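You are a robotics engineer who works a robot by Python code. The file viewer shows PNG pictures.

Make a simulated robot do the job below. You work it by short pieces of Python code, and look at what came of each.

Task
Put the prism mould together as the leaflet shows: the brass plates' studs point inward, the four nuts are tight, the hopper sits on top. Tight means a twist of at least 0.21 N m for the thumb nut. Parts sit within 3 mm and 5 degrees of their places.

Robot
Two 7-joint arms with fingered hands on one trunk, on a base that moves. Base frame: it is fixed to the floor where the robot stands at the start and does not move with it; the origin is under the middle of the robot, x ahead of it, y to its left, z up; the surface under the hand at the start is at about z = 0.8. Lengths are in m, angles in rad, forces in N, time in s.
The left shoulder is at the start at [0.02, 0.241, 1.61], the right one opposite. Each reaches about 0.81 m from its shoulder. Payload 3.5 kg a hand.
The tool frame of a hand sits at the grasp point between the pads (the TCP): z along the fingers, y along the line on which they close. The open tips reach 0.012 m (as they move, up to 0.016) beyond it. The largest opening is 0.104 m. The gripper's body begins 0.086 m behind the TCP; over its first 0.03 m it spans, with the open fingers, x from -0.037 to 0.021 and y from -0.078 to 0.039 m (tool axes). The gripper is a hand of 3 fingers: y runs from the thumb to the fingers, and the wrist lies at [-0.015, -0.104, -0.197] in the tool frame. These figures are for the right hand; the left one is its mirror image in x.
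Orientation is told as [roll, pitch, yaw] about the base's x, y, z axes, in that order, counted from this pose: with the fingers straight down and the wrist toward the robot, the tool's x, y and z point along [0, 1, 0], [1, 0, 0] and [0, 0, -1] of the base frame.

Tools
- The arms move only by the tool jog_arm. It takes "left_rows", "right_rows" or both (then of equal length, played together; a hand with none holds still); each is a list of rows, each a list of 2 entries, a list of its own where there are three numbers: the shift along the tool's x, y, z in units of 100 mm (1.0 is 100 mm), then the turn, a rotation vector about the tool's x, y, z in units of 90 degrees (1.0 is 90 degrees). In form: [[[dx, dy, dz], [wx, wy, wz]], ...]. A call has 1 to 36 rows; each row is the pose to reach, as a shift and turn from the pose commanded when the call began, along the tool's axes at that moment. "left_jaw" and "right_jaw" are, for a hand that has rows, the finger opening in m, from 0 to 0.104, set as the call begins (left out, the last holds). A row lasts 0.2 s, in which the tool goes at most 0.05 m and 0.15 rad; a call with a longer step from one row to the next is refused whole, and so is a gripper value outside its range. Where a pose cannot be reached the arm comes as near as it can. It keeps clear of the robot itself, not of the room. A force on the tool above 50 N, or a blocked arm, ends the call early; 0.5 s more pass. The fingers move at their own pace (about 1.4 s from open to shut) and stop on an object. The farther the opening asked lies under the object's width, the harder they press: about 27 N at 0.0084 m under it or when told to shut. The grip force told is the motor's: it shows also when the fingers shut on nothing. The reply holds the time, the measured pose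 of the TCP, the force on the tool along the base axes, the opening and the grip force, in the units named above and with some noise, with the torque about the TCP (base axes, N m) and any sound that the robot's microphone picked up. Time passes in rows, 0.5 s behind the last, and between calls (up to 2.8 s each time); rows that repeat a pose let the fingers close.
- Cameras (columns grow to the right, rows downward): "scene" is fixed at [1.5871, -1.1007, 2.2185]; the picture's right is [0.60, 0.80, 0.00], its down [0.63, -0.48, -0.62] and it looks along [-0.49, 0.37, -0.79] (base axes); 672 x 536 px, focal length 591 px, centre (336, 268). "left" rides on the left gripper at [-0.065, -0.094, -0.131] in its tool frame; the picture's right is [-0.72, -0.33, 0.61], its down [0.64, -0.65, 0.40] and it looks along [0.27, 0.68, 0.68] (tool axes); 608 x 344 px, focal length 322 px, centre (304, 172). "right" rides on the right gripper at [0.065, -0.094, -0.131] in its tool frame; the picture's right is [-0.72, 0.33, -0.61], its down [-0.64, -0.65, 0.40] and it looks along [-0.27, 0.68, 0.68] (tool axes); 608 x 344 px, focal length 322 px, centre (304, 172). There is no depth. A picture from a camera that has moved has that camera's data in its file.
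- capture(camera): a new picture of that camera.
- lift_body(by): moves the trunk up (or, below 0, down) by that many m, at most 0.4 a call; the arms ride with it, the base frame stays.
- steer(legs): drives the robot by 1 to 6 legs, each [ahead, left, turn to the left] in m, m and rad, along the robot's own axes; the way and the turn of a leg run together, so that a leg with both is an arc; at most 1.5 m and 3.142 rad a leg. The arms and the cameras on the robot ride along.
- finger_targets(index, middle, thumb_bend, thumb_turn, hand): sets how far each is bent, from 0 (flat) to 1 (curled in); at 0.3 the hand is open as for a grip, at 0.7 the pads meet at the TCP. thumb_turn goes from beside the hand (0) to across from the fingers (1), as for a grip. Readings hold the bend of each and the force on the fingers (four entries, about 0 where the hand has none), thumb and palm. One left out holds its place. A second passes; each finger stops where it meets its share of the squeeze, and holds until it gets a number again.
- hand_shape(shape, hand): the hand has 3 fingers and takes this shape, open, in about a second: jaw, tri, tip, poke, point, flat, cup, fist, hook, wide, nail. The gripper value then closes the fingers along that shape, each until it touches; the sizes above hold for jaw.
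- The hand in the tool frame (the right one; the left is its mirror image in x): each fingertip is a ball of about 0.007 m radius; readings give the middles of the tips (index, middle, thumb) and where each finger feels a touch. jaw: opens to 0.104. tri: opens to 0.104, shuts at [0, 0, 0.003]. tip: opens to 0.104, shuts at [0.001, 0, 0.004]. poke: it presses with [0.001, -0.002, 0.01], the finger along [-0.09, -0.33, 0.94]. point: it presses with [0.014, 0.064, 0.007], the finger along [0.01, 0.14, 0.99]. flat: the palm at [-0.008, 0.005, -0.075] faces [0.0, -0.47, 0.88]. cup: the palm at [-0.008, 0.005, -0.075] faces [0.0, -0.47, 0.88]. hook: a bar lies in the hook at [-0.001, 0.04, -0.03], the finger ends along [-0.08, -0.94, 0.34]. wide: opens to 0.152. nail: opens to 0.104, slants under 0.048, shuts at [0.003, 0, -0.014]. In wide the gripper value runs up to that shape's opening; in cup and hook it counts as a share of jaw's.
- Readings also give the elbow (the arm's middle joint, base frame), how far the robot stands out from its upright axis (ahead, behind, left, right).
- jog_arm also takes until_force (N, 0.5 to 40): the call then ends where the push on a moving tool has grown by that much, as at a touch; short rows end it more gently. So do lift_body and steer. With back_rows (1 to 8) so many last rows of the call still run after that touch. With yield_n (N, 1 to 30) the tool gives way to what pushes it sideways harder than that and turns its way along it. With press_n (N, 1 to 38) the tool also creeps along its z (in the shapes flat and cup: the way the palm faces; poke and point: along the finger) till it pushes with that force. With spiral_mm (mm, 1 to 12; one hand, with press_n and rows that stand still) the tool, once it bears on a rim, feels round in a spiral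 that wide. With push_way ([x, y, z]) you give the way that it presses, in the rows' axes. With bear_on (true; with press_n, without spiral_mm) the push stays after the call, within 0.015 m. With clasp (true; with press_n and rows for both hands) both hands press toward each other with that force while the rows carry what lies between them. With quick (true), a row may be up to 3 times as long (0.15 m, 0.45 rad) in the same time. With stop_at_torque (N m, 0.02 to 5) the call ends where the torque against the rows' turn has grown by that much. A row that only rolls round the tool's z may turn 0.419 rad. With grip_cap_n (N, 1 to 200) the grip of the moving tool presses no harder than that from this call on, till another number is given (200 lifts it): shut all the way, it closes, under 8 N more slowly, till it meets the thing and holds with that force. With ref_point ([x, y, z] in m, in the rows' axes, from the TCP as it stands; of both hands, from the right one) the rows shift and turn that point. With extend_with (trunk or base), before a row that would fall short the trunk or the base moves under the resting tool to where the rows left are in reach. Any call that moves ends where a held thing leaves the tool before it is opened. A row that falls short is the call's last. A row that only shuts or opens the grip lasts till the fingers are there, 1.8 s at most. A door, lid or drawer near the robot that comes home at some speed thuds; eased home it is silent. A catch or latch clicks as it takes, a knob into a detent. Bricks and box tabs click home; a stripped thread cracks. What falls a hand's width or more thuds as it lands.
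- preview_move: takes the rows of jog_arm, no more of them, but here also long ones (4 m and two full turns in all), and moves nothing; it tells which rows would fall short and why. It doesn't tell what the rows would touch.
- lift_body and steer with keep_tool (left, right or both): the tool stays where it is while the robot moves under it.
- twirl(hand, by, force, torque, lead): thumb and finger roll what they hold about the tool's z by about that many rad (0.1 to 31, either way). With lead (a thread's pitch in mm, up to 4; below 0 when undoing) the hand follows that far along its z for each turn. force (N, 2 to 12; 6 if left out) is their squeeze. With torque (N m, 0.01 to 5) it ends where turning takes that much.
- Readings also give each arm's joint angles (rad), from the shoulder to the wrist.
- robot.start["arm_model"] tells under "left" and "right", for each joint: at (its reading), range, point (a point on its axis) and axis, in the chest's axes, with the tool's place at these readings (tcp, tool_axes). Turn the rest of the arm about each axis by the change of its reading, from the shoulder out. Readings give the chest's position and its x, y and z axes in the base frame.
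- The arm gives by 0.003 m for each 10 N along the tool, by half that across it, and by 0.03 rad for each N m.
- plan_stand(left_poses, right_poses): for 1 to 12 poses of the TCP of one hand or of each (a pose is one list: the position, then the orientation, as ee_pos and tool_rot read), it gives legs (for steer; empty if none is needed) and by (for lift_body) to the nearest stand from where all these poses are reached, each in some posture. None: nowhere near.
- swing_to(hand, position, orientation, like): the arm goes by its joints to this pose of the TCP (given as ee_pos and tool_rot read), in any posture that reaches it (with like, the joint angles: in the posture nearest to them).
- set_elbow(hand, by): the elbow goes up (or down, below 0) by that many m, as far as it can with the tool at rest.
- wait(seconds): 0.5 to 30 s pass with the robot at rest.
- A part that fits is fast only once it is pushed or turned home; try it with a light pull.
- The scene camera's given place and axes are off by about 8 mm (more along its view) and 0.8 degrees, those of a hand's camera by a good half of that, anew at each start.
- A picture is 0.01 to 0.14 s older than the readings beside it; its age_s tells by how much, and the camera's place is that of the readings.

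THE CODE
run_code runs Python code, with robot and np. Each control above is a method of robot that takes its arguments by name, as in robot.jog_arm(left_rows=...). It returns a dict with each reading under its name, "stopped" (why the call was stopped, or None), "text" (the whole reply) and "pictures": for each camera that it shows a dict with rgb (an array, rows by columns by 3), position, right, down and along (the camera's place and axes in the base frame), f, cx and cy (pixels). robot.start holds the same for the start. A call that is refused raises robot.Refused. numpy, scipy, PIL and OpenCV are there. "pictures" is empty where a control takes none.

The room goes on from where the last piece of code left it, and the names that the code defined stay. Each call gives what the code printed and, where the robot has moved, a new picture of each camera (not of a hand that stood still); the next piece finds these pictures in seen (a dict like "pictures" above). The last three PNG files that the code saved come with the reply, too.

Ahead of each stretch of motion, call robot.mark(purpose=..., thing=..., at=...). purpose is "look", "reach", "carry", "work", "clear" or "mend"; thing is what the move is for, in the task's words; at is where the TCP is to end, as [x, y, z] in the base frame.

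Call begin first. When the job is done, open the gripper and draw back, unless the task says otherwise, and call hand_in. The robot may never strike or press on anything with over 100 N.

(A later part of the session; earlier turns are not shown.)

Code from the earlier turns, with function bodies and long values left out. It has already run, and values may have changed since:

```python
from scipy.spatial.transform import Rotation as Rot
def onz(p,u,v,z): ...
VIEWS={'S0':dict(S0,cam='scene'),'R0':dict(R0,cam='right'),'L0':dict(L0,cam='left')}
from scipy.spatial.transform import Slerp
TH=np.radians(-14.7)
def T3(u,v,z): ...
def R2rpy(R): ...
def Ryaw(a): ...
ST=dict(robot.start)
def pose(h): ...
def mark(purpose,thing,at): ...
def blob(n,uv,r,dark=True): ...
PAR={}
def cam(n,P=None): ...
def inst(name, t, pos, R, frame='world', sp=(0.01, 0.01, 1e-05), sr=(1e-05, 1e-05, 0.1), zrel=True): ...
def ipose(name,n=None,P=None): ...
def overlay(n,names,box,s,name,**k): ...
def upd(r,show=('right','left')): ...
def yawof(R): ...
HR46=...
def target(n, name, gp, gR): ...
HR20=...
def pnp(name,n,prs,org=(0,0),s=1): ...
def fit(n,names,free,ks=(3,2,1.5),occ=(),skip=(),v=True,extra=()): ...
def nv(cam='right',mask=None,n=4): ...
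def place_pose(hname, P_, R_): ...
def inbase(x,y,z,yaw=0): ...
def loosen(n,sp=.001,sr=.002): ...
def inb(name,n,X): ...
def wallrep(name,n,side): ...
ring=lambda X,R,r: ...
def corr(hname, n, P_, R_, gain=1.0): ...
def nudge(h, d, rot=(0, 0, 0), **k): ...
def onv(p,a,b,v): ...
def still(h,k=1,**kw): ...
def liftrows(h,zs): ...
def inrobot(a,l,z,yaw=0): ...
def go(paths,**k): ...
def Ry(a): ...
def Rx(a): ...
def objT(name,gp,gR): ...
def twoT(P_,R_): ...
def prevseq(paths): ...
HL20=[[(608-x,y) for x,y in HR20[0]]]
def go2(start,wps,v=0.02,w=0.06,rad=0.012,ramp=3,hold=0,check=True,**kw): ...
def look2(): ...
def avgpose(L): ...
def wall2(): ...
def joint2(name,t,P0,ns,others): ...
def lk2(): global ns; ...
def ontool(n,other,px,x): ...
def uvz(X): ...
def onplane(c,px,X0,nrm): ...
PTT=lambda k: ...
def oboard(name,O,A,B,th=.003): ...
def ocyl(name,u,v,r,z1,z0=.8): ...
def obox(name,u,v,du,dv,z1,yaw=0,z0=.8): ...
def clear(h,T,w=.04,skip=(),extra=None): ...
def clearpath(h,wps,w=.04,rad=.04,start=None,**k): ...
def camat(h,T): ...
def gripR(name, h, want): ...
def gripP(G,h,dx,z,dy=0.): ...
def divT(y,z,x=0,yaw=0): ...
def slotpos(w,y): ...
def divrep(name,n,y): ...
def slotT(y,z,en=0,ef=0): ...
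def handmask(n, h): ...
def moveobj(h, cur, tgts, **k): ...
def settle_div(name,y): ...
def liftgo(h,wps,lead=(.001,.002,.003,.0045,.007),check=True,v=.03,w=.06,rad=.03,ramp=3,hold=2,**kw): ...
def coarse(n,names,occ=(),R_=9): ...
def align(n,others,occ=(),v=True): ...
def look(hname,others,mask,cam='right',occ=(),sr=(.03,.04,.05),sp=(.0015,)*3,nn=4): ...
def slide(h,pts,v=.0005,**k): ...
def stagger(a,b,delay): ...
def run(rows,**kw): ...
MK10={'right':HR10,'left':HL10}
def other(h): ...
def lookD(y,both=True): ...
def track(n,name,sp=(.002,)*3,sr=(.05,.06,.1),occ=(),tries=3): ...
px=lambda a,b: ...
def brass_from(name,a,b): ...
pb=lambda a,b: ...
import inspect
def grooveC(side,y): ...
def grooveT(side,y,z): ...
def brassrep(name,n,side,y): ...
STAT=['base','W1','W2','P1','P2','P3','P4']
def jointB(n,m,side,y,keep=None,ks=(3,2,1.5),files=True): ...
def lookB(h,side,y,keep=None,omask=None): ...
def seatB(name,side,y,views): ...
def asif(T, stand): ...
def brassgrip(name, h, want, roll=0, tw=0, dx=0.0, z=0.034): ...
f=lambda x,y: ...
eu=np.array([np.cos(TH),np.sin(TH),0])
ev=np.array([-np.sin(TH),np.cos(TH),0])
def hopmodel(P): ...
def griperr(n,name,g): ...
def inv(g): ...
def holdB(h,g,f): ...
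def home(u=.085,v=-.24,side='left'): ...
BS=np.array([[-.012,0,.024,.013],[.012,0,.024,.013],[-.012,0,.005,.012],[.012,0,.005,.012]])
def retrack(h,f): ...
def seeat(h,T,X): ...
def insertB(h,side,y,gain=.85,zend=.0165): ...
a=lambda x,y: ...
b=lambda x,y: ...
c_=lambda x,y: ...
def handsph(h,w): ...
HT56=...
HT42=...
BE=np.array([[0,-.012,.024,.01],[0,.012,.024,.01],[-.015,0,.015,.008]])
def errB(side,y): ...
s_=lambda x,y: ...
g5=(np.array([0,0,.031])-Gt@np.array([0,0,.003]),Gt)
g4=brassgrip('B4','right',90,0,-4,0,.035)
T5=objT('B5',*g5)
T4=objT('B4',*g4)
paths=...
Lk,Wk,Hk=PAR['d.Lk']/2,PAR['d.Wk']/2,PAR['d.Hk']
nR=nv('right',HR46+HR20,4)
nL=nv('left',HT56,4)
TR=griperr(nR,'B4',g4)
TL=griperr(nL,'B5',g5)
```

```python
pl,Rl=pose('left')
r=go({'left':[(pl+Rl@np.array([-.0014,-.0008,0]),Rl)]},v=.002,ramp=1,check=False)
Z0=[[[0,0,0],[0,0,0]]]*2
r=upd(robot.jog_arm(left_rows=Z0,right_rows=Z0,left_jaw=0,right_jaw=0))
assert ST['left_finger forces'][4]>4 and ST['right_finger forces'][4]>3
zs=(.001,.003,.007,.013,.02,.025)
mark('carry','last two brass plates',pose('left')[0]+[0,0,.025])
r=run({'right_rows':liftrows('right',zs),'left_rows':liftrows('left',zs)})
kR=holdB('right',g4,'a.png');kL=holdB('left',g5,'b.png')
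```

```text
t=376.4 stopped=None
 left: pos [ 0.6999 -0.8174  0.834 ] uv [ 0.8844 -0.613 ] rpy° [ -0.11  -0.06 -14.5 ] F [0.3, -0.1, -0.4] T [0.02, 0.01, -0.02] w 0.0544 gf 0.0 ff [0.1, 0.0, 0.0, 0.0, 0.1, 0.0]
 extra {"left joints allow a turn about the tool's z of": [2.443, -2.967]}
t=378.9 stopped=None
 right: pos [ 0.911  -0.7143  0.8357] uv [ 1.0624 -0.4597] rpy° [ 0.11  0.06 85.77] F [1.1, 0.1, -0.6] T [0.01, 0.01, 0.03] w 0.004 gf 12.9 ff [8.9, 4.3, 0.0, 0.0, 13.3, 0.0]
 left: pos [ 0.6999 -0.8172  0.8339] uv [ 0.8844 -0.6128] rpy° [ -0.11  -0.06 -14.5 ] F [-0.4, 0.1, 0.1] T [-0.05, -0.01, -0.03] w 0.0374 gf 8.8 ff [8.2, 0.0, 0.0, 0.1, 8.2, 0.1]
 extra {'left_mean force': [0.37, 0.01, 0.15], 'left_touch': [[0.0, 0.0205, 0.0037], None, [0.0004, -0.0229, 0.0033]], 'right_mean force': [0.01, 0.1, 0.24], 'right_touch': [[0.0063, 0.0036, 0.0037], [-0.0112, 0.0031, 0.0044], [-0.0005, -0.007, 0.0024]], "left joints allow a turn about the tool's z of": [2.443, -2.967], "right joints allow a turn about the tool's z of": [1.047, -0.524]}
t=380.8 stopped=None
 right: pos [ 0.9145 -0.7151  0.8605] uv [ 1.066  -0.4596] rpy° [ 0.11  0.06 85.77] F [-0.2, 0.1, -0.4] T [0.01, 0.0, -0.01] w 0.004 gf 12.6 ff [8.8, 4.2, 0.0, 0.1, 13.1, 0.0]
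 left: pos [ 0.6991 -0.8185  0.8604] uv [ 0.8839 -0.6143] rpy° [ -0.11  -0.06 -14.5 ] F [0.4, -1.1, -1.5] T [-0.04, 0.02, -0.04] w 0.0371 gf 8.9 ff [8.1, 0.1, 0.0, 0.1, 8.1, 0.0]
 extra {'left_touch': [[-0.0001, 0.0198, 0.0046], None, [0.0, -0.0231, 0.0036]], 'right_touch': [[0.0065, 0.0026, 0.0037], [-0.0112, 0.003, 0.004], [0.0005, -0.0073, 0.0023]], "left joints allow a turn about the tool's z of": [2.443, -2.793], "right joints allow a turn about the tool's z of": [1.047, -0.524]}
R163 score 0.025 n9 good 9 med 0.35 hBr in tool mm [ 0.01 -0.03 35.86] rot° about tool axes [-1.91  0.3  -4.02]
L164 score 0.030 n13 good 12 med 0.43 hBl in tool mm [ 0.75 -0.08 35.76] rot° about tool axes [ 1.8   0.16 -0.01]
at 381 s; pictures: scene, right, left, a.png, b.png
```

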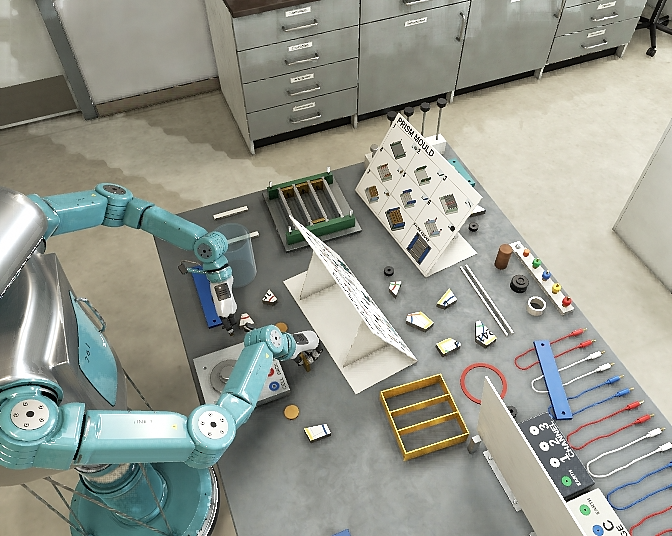

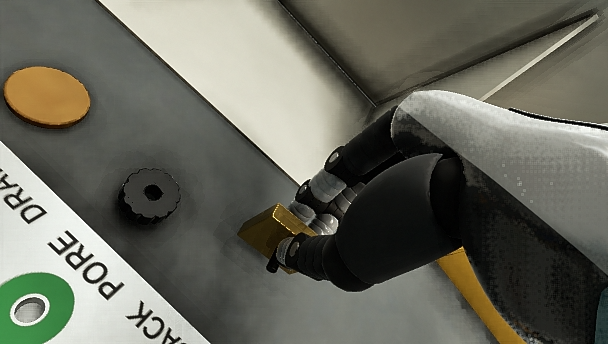

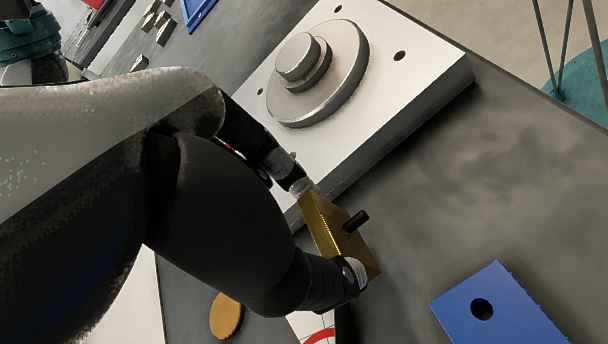

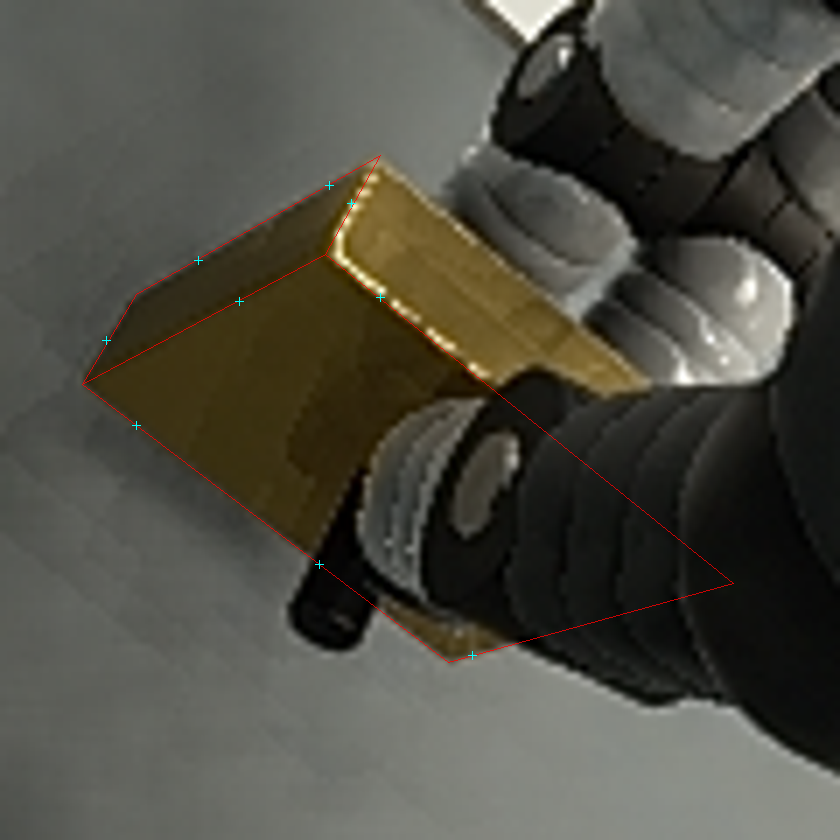

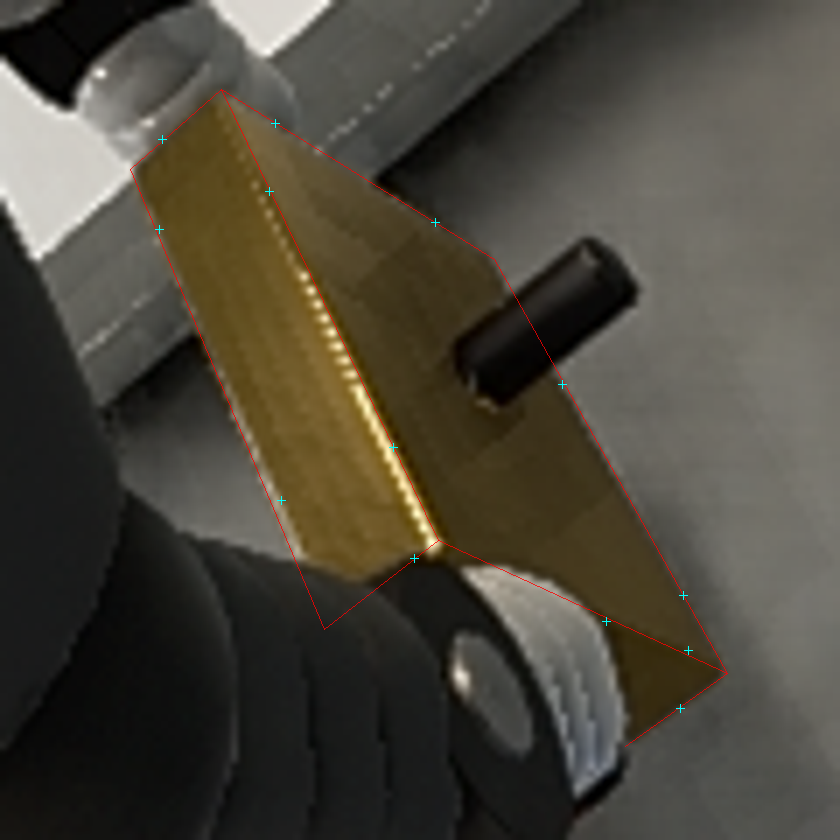

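```python
DR={'left':inrobot(.41,.12,1.045,-88),'right':inrobot(.44,-.13,1.045,10)}
pl,Rl=pose('left');pr,Rr=pose('right')
paths={'left':[(pl+[0,0,.08],Rl),DR['left']],'right':[(pr+[0,0,.07]-ev*.02,Rr),DR['right']]}
for h in paths:print(clearpath(h,paths[h],.04 if h=='left' else .01,rad=.05,extra=BE if h=='left' else BS))
mark('carry','last two brass plates',T3(.51,-.12,1.045))
r=go(paths,v=.03,w=.1,rad=.05,ramp=3)
assert ST['left_finger forces'][4]>6 and ST['right_finger forces'][4]>6
r=home(.10,-.25,'right')
kR=retrack('right','a.png');kL=retrack('left','b.png')
```

```text
[(0.0318, 'device', 21), (0.0519, 'devknob', 2), (0.0742, 'beaker', 16)]
[(0.0452, 'device', 21), (0.0502, 'gus2', 5), (0.1058, 'leaf2', 14), (0.1097, 'devknob', 12)]
t=383.3 stopped=None
 left: pos [ 0.7088 -0.827   1.0462] uv [ 0.8955 -0.6201] rpy° [  0.34   0.11 -12.78] F [-0.1, -0.7, -0.8] T [0.0, -0.03, 0.01] w 0.0371 gf 9.0 ff [8.1, 0.1, 0.0, 0.0, 8.1, 0.0]
 right: pos [ 0.9548 -0.8624  1.0455] uv [ 1.1424 -0.5919] rpy° [-0.23 -0.06 85.31] F [0.5, 0.0, -1.8] T [0.04, 0.01, 0.02] w 0.0044 gf 12.5 ff [8.3, 4.0, 0.1, 0.0, 12.3, 0.0]
 extra {'left_touch': [[-0.0001, 0.0204, 0.0039], None, [0.0, -0.0225, 0.0033]], 'right_touch': [[0.0067, 0.0035, 0.0046], [-0.0118, 0.0031, 0.0043], [0.0006, -0.0065, 0.0031]], "left joints allow a turn about the tool's z of": [2.793, -2.967], "right joints allow a turn about the tool's z of": [1.745, -4.014]}
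t=390.9 stopped=None
 extra {'left_touch': [[0.0001, 0.0193, 0.0041], None, [-0.0005, -0.0228, 0.0034]], 'right_touch': [[0.006, 0.0026, 0.0036], [-0.011, 0.0029, 0.0027], [-0.0003, -0.0072, 0.0027]], 'cut short': 'leg 2'}
t=394.2 stopped=None
 right: pos [ 0.4312 -0.4921  1.0457] uv [ 0.542  -0.3666] rpy° [-0.34  0.11 -4.41] F [0.7, 0.1, -1.4] T [-0.03, -0.02, -0.01] w 0.0044 gf 13.1 ff [8.4, 4.0, 0.0, 0.0, 12.4, 0.0]
 left: pos [ 0.4641 -0.2457  1.0453] uv [ 0.5113 -0.1199] rpy° [   0.11    0.29 -101.99] F [0.5, 0.7, -1.3] T [-0.03, 0.02, 0.0] w 0.0371 gf 8.4 ff [7.9, 0.1, 0.0, 0.0, 7.9, 0.1]
 extra {'left_touch': [[-0.0008, 0.0199, 0.0042], None, [0.0001, -0.0232, 0.0031]], 'right_touch': [[0.0085, 0.002, 0.0037], [-0.0114, 0.004, 0.0042], [0.0011, -0.0083, 0.0027]]}
base uv [ 0.1004 -0.244 ] hd -14.73 chest [ 0.1258 -0.2408] 1.2929 [[0.9649, -0.2534, -0.0691], [0.254, 0.9672, -0.0003], [0.067, -0.0173, 0.9976]] out [0.493, 0.24, 0.513, 0.493] trunk [-0.386, 0.368]
  right q [1.318, 0.761, -1.388, 2.217, 0.749, -1.463, 1.239] elbow [ 0.3754 -0.6712] 1.2187
  left q [1.098, 0.798, -1.038, 1.93, 1.581, -1.25, -0.543] elbow [0.3505 0.1972] 1.1862
R165 score 0.025 n12 good 10 med 0.91 hBr in tool mm [ 0.4  -0.68 37.76] rot° about tool axes [ 2.09 -0.09 -1.92]
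L166 score 0.029 n13 good 12 med 0.68 hBl in tool mm [ 0.92 -0.44 35.92] rot° about tool axes [ 0.79 -1.23  0.13]
at 394 s; pictures: scene, right, left, a.png, b.png
```

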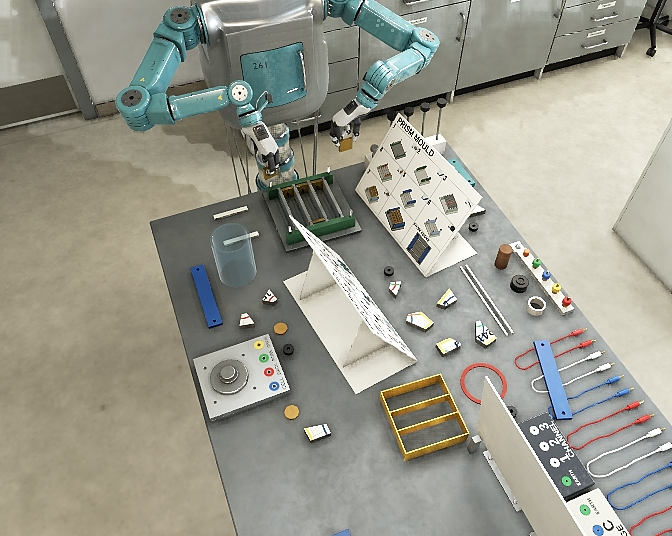

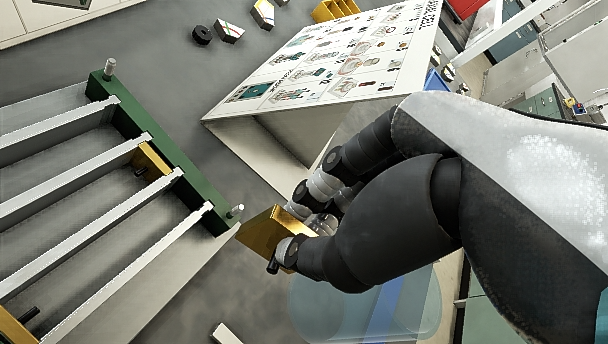

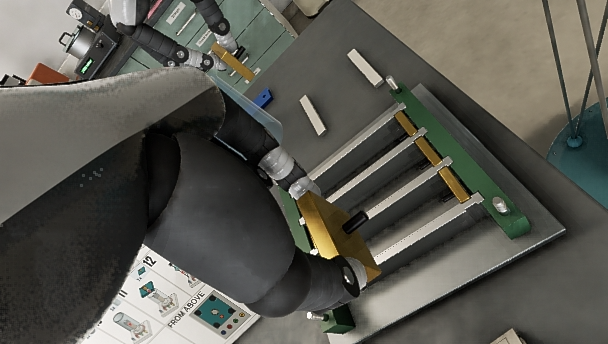

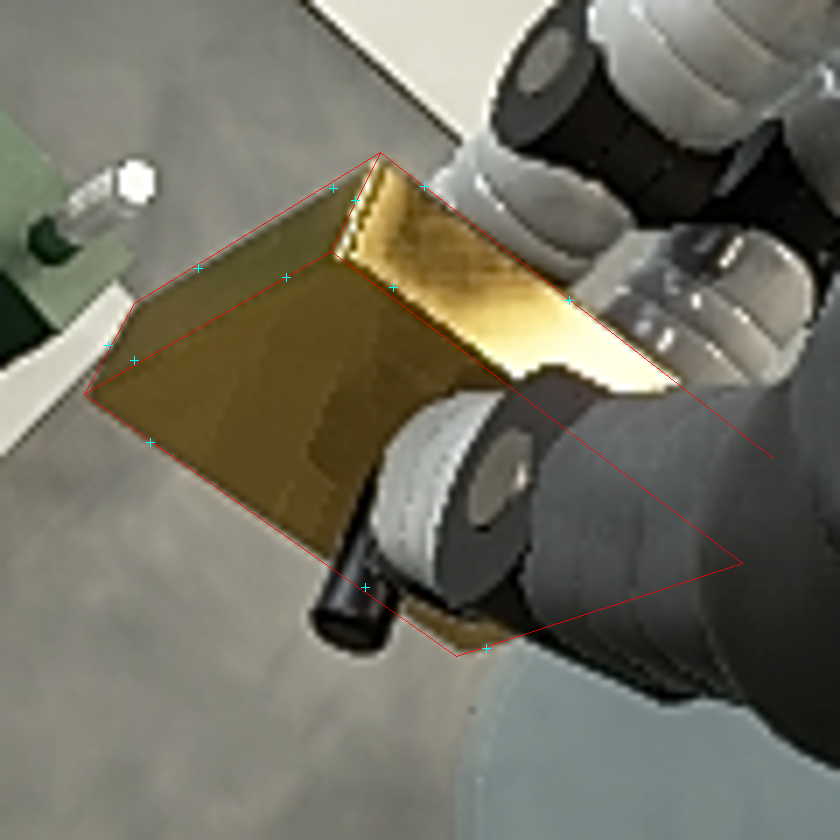

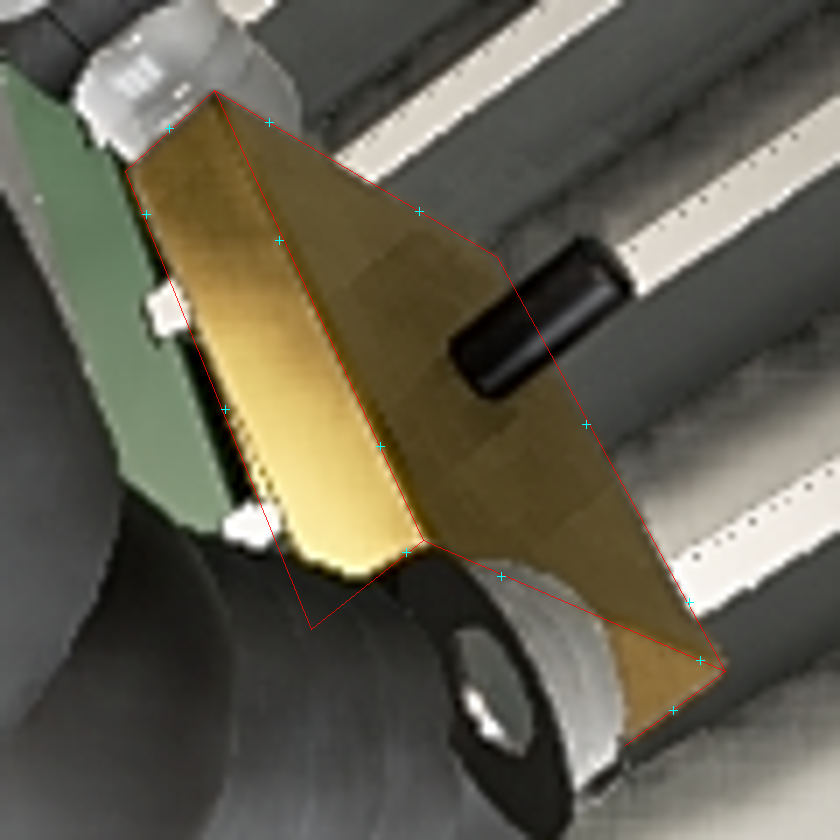

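```python
Tb=place_pose('hBr',*grooveT(1,-.05,.047));print(uvz(Tb[0]),np.degrees(R2rpy(Tb[1]))-[0,0,np.degrees(TH)])
Xg=grooveT(1,-.05,.055)[0]
for yaw in(-90,-75,-60):
    for u,v,z in((.56,-.17,.92),(.53,-.16,.93),(.58,-.15,.93)):
        print(yaw,u,v,z,seeat('left',(T3(u,v,z),Ryaw(TH+np.radians(yaw))),Xg))
print(clear('right',place_pose('hBr',*grooveT(1,-.05,.016)),.022))
```

```text
[ 0.6175 -0.3027  0.8982] [-0.3074 -0.2012 -3.7109]
-90 0.56 -0.17 0.92 [253. 176. 312.]
-90 0.53 -0.16 0.93 [238. 192. 333.]
-90 0.58 -0.15 0.93 [269. 154. 327.]
-75 0.56 -0.17 0.92 [276. 145. 309.]
-75 0.53 -0.16 0.93 [261. 156. 335.]
-75 0.58 -0.15 0.93 [297. 124. 319.]
-60 0.56 -0.17 0.92 [304. 118. 299.]
-60 0.53 -0.16 0.93 [288. 124. 328.]
-60 0.58 -0.15 0.93 [329.  99. 303.]
[(0.0026, 'wall1', 0), (0.0253, 'post1-1', 1), (0.0774, 'leaf2', 5)]
at 394 s; pictures: none, as the robot has not moved
```

```python
LV4=(T3(.615,-.175,.93),Ryaw(TH+np.radians(-68)));print(seeat('left',LV4,Xg))
paths={'right':[(Tb[0]+[0,0,.05]-eu*.01,Tb[1]),Tb],'left':[(T3(.59,-.16,.98),LV4[1]),LV4]}
for h in paths:print(clearpath(h,paths[h],.04 if h=='left' else .01,rad=.04,extra=BE if h=='left' else BS))
mark('carry','brass plate',Tb[0])
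r=go(paths,v=.028,w=.1,rad=.04,ramp=3,hold=2)
BLE=[[(292,186),(370,205),(392,280),(350,300),(300,255)]]
kR=retrack('right','c.png')
n,m=lookB('right',1,-.05,omask=HT42+BLE)
```

```text
[344. 116. 281.]
[(0.0095, 'wall1', 21), (0.0241, 'post1-1', 20), (0.0803, 'leaf2', 5), (0.1506, 'beaker', 20)]
[(0.0258, 'post11', 20), (0.0436, 'wall1', 21), (0.1208, 'leaf1', 17), (0.1427, 'post-11', 22)]
t=396.9 stopped=None
 right: pos [ 0.5198 -0.4494  0.8986] uv [ 0.6168 -0.3028] rpy° [ -0.4   -0.29 -18.11] F [1.0, 0.1, -1.4] T [-0.02, 0.01, -0.01] w 0.0043 gf 13.1 ff [8.4, 3.1, 0.0, 0.0, 11.5, 0.0]
 left: pos [ 0.5517 -0.3265  0.9294] uv [ 0.6165 -0.1758] rpy° [  0.29  -0.11 -82.85] F [0.1, 0.0, -1.3] T [0.0, 0.01, 0.02] w 0.0371 gf 9.7 ff [8.0, 0.1, 0.0, 0.0, 8.0, 0.0]
 extra {'left_mean force': [0.07, -0.08, -1.63], 'left_touch': [[-0.0003, 0.0198, 0.0044], None, [0.0003, -0.0229, 0.0029]], 'right_mean force': [0.4, -0.14, -1.31], 'right_touch': [[0.0057, 0.0026, 0.0036], [-0.0108, 0.0023, 0.0034], [0.0014, -0.0085, 0.0029]], "left joints allow a turn about the tool's z of": [1.047, -1.222], "right joints allow a turn about the tool's z of": [1.571, -1.047]}
R167 score 0.026 n12 good 12 med 0.56 hBr in tool mm [-0.37 -0.9  37.56] rot° about tool axes [0.66 0.22 4.69]
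[('R168', 12, 0.59), ('L169', 7, 1.02)] sd mm [0.2, 0.25, 0.43]
 right end: x -2.35 z 48.49 | left end: x 0.43 z 48.53 | y -1.03 (room 1.78) | lean x -0.0 y -0.0 stud -1
in tool [-0.1 -1.3 36.4] [0.3 0.4 2. ]
at 397 s; pictures: scene, right, left, c.png, a.png, b.png
```

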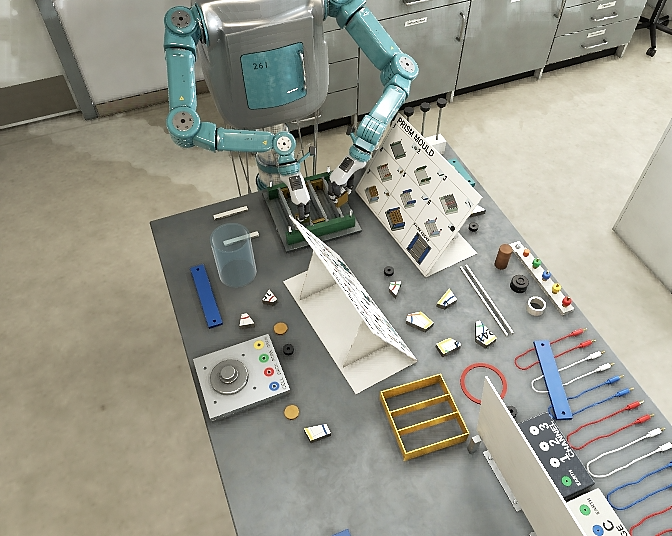

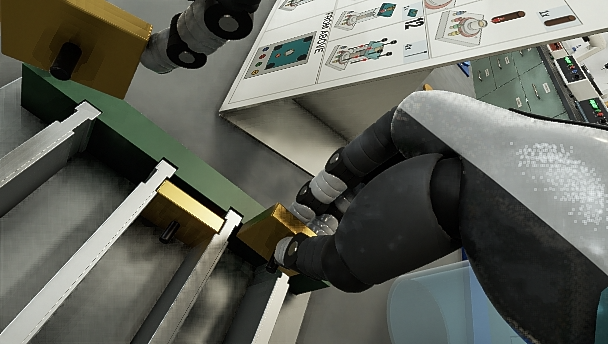

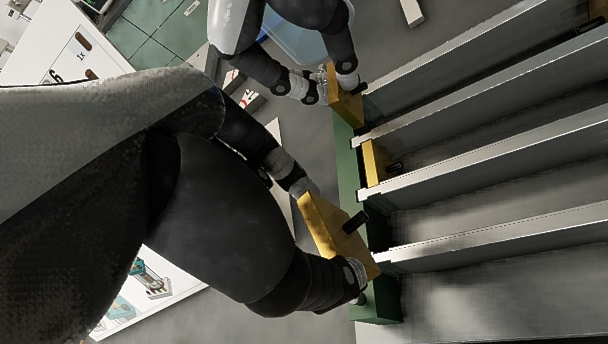

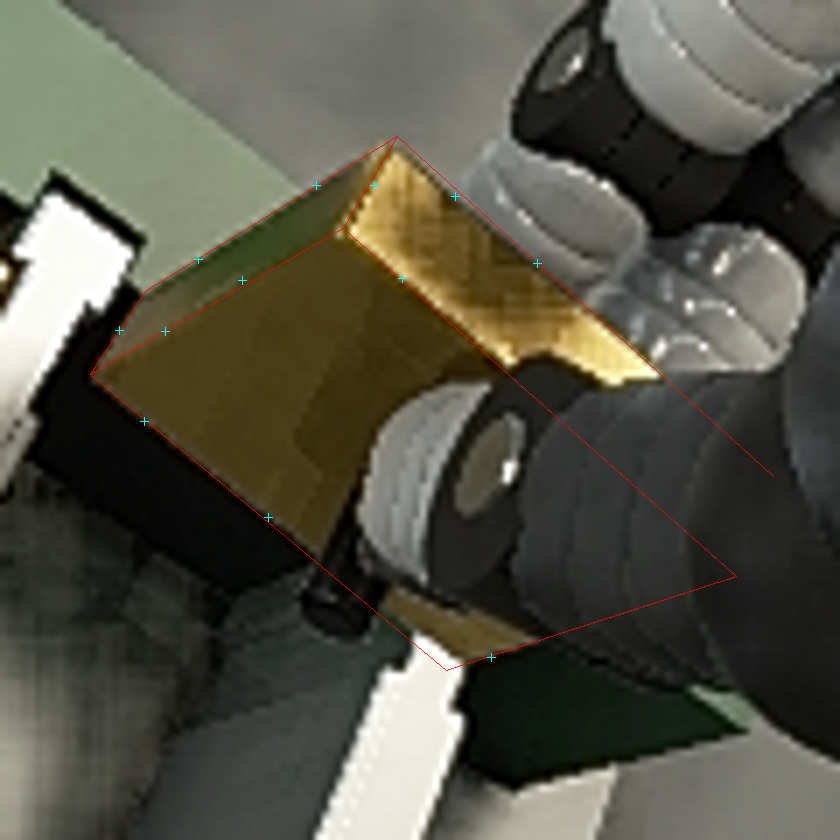

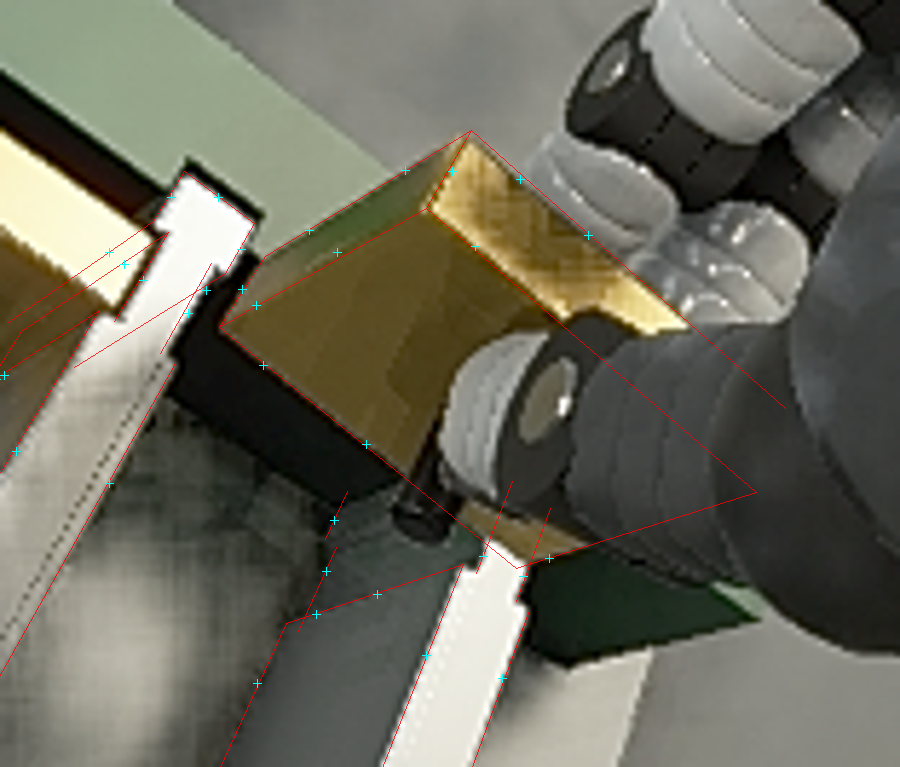

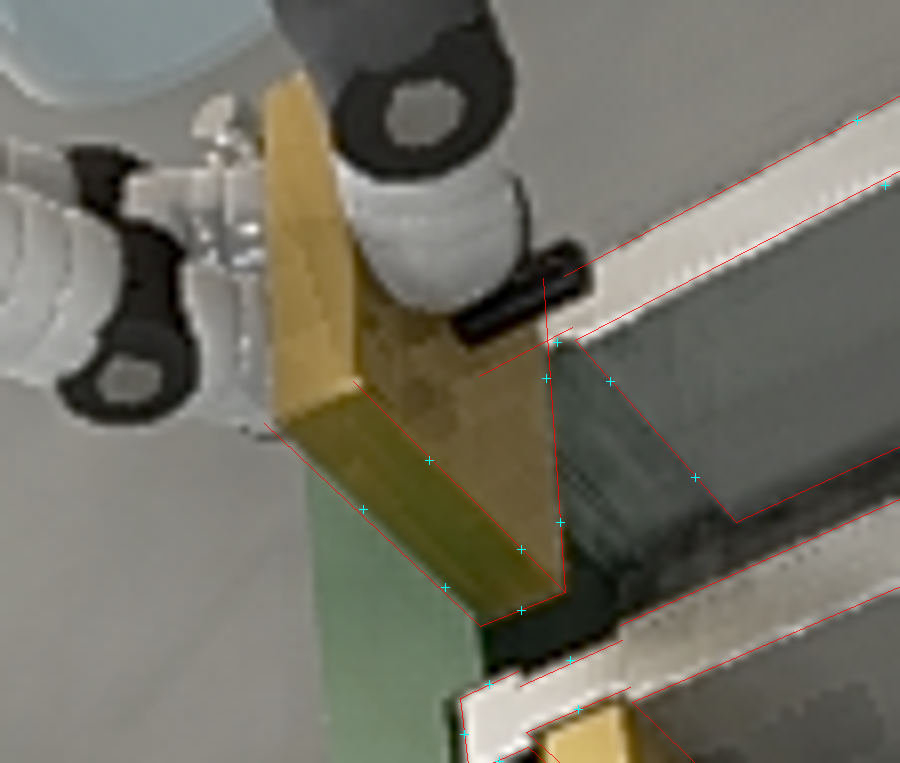

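```python
OCC=[]
def putK(name,side,y):
    P_,R_=grooveT(side,y,0.0004);bp,bR=ipose('base');inst(name,'brass',bR.T@(P_-bp),bR.T@R_,frame='base',sp=(.001,)*3,sr=(.02,)*3)
    if name not in OCC:OCC.append(name)
putK('K1',-1,0);putK('K2',-1,.05);putK('K3',-1,-.05);putK('K4',1,0)
def lookB(h,side,y,keep=None,omask=None):
    o=other(h);hb='hB'+h[0]
    n=nv(h,MK10[h],4);align(n,STAT,[hb]+OCC,v=False)
    p,R=ipose(hb,n);bp,bR=ipose('base');inst('JB','brass',bR.T@(p-bp),bR.T@R,frame='base',sp=(.005,)*3,sr=(.05,)*3)
    mk=omask or (HR20 if o=='right' else HL20)
    m=nv(o,mk,4);VIEWS[m]['mask']=mk+handmask(m,h)
    align(m,STAT,['JB']+OCC,v=False);jointB(n,m,side,y,keep);return n,m
r=moveobj('right',ipose('JB'),[grooveT(1,-.05,.046),grooveT(1,-.05,.042)],v=.002,w=.025,rad=.001,ramp=1,hold=1,check=False)
kR=retrack('right','c.png')
n,m=lookB('right',1,-.05,omask=HT42+BLE);e=errB(1,-.05)
if e[0]<1.5 and e[1]<1.2:
    r=insertB('right',1,-.05);n,m=lookB('right',1,-.05,omask=HT42+BLE)
```

```text
t=398.7 stopped=None
 right: pos [ 0.5219 -0.4489  0.8926] uv [ 0.6187 -0.3018] rpy° [ -0.52  -0.29 -14.32] F [-0.7, -0.2, -1.8] T [0.03, 0.0, -0.01] w 0.0041 gf 13.0 ff [7.7, 3.9, 0.0, 0.0, 11.6, 0.1]
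 extra {'left_touch': [[0.0005, 0.0195, 0.0044], None, [-0.001, -0.0229, 0.0027]], 'right_touch': [[0.007, 0.0016, 0.0041], [-0.0104, 0.0031, 0.0041], [0.0002, -0.0082, 0.0024]], "right joints allow a turn about the tool's z of": [1.571, -0.873]}
R170 score 0.026 n11 good 10 med 0.66 hBr in tool mm [ 0.31 -0.26 38.33] rot° about tool axes [-0.64  0.72 -4.39]
[('R171', 10, 0.46), ('L172', 5, 0.43)] sd mm [0.25, 0.24, 0.53]
 right end: x 2.77 z 42.65 | left end: x -1.11 z 43.06 | y 1.45 (room 1.78) | lean x -1.7 y -0.7 stud -1
in tool [ 1.  -1.3 36. ] [-1.3  1.1 -3.2]
at 399 s; pictures: scene, right, c.png, a.png, b.png
```

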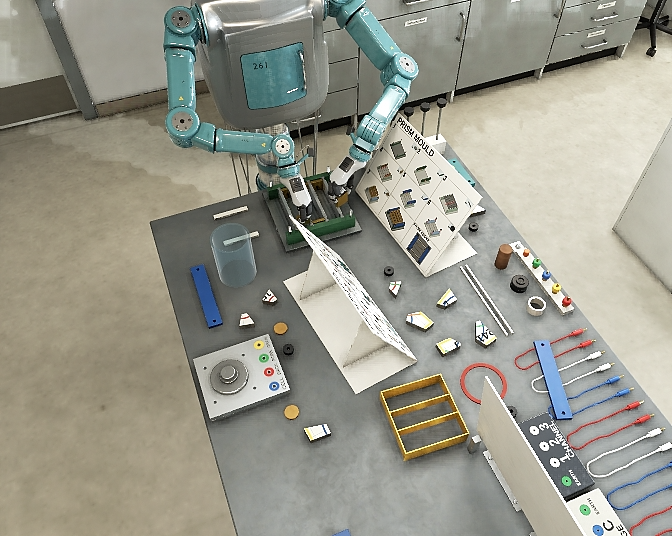

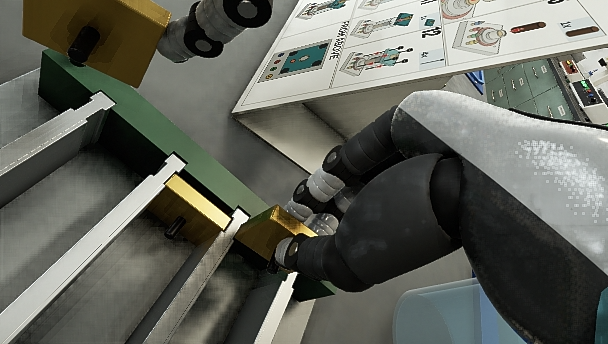

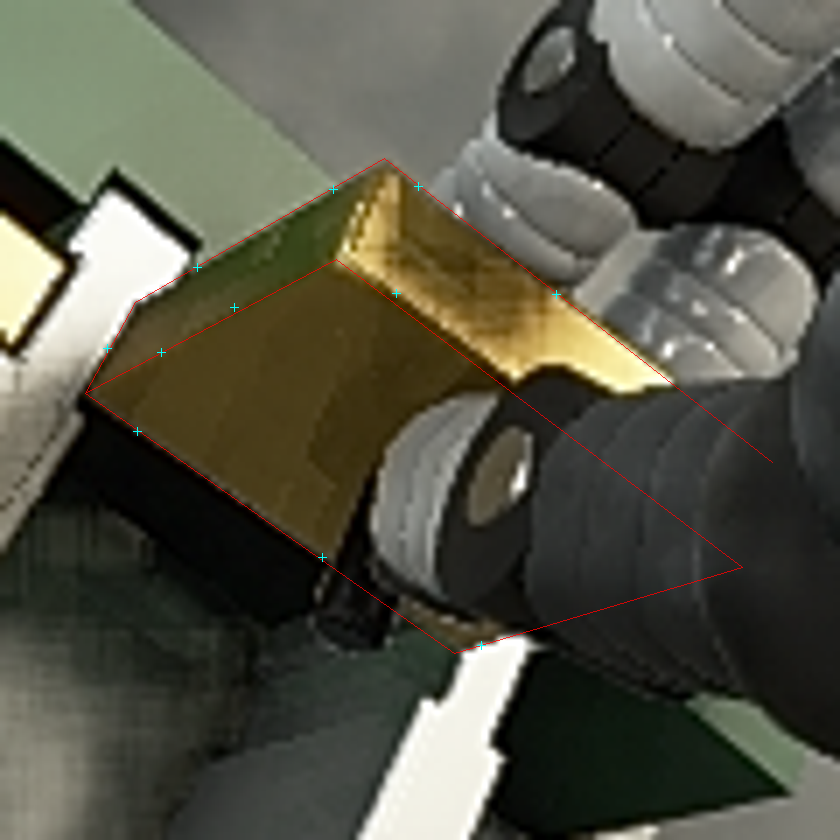

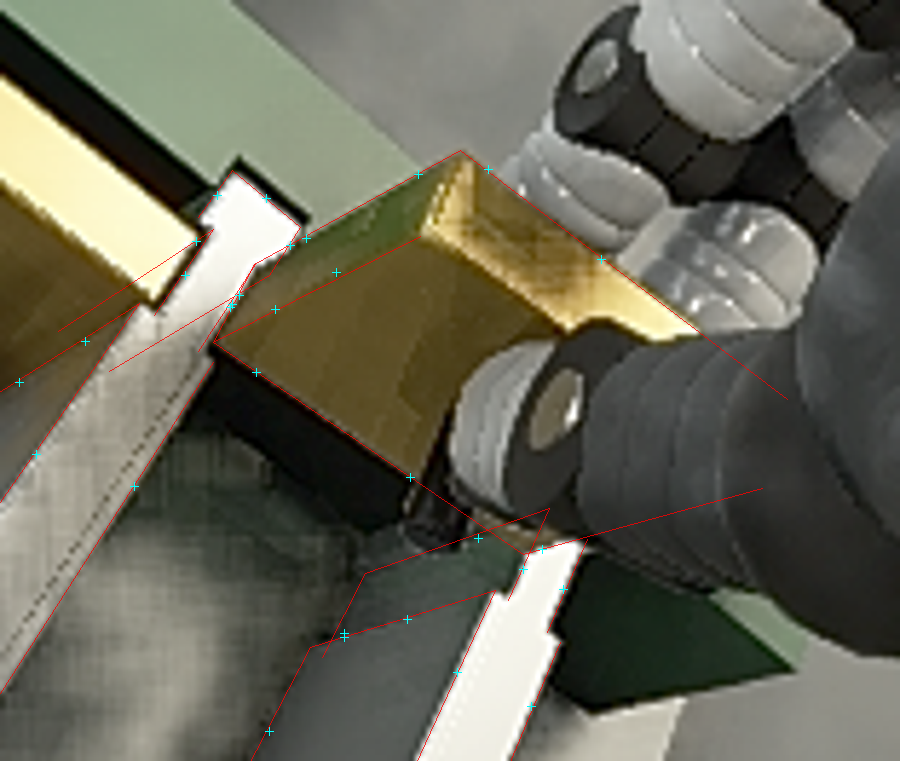

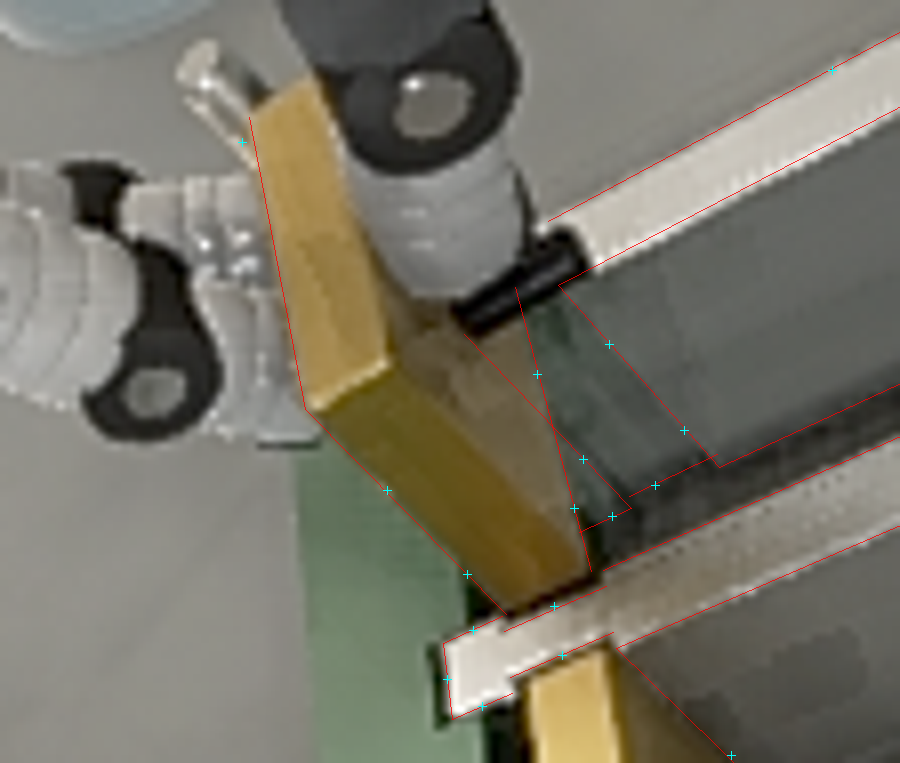

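```python
cur=ipose('JB');P_,R_=grooveT(1,-.05,.0415)
Rm=Slerp([0,1],Rot.from_matrix([cur[1],R_]))(.75).as_matrix()
r=moveobj('right',cur,[(P_+.15*(cur[0]-P_),Rm)],v=.0015,w=.025,rad=.001,ramp=1,hold=2,check=False,grip_cap_n=9,right_jaw=0)
kR=retrack('right','c.png')
n,m=lookB('right',1,-.05,omask=HT42+BLE);e=errB(1,-.05)
```

```text
t=400.1 stopped=None
 right: pos [ 0.5222 -0.4501  0.8906] uv [ 0.6193 -0.3029] rpy° [ -0.74   1.03 -18.51] F [0.1, 0.2, -1.3] T [0.03, -0.02, 0.0] w 0.0032 gf 9.1 ff [6.2, 2.6, 0.1, 0.0, 8.6, 0.1]
 extra {'left_mean force': [-0.33, -0.09, -1.4], 'left_touch': [[0.0013, 0.0205, 0.0042], None, [-0.0002, -0.0221, 0.0039]], 'right_mean force': [0.12, -0.09, -1.18], 'right_touch': [[0.0055, 0.0031, 0.0046], [-0.0109, 0.0014, 0.0046], [0.0012, -0.0081, 0.003]], "right joints allow a turn about the tool's z of": [1.396, -1.047]}
R173 score 0.026 n12 good 10 med 0.99 hBr in tool mm [ 0.97 -1.74 37.02] rot° about tool axes [2.19 1.04 4.21]
[('R174', 12, 0.98), ('L175', 7, 0.53)] sd mm [0.24, 0.26, 0.45]
 right end: x -1.23 z 39.40 | left end: x 1.11 z 40.41 | y 0.28 (room 1.78) | lean x 1.7 y -1.5 stud -1
in tool [ 0.9 -1.7 37.1] [0.9 2.1 1. ]
at 400 s; pictures: scene, right, c.png, a.png, b.png
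```

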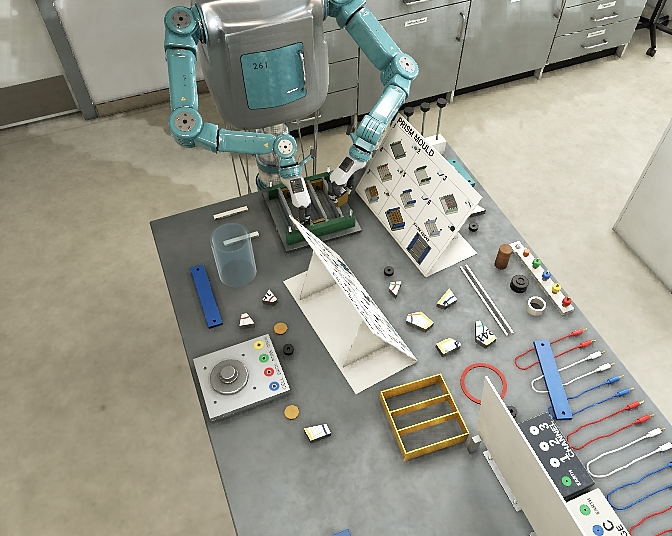

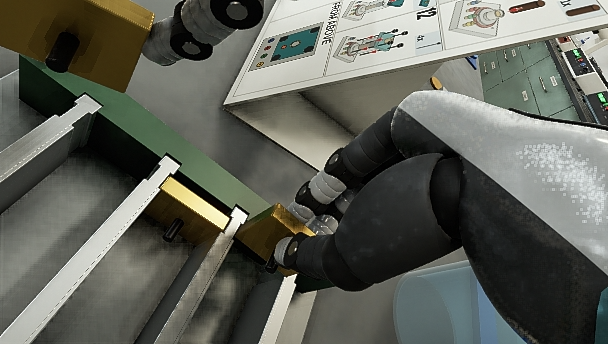

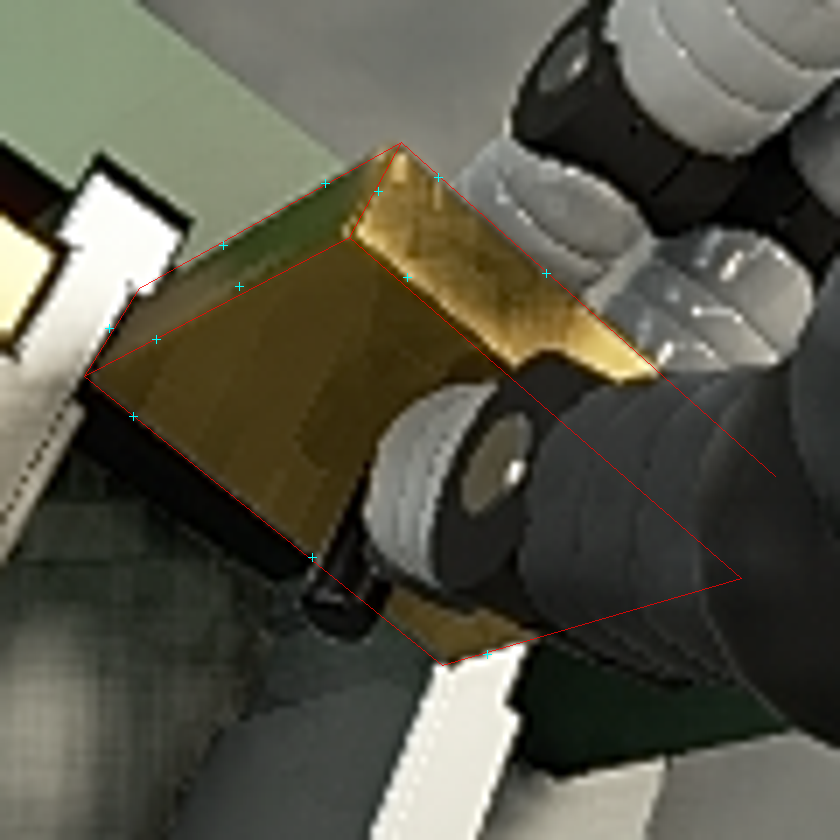

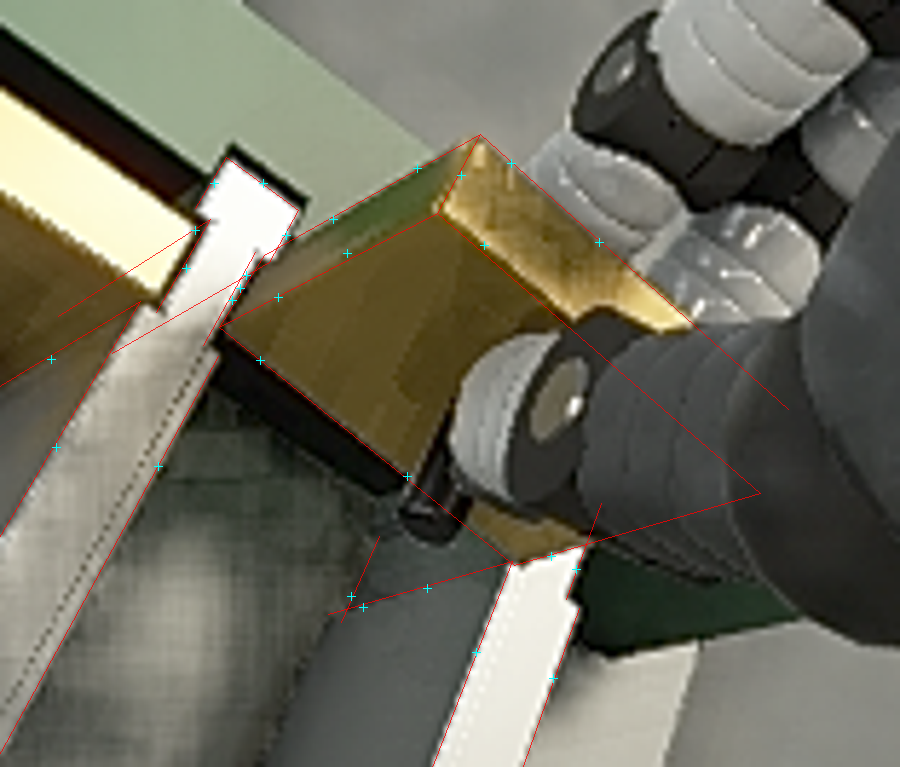

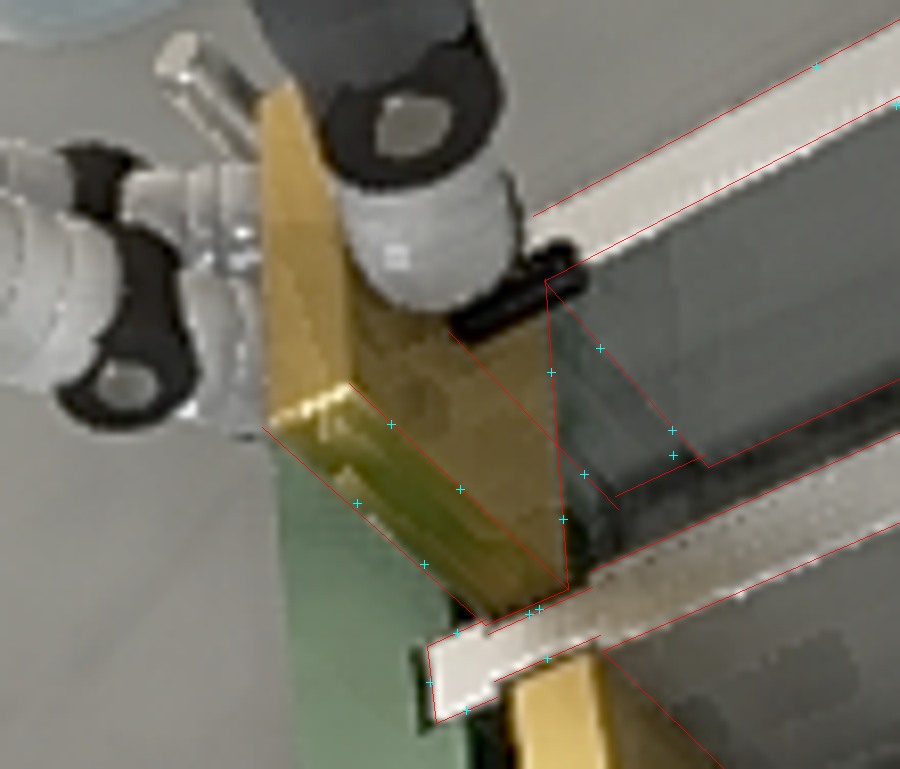

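```python
cur=ipose('JB');tg=[]
for z,f in((.0392,.55),(.037,.6),(.035,.6),(.0165,.6)):
    P_,R_=grooveT(1,-.05,z);tg.append((P_,Slerp([0,1],Rot.from_matrix([cur[1],R_]))(f).as_matrix()))
r=moveobj('right',cur,tg,v=.0025,w=.01,rad=.0005,ramp=2,check=False,until_force=3)
n,m=lookB('right',1,-.05,omask=HT42+BLE)
```

```text
t=403.4 stopped=None
 right: pos [ 0.5207 -0.4489  0.8664] uv [ 0.6176 -0.3021] rpy° [ -1.55   0.17 -16.5 ] F [0.0, 0.3, -1.4] T [-0.02, -0.03, 0.0] w 0.0036 gf 8.5 ff [6.1, 2.3, 0.0, 0.0, 7.9, 0.0]
 extra {'left_touch': [[0.0, 0.0206, 0.0037], None, [-0.0002, -0.0236, 0.0032]], 'right_touch': [[0.0057, 0.0015, 0.0037], [-0.011, 0.002, 0.0041], [-0.0003, -0.0082, 0.0027]], "right joints allow a turn about the tool's z of": [1.047, -0.873]}
[('R176', 9, 0.36), ('L177', 1, 3.91)] sd mm [0.47, 0.65, 1.28]
 right end: x 0.61 z 12.64 | left end: x 0.77 z 13.96 | y -0.50 (room 1.78) | lean x 2.5 y -1.8 stud -1
in tool [ 0.2 -0.2 40.8] [ 2.4  3.3 -0. ]
at 403 s; pictures: scene, right, a.png, b.png
```

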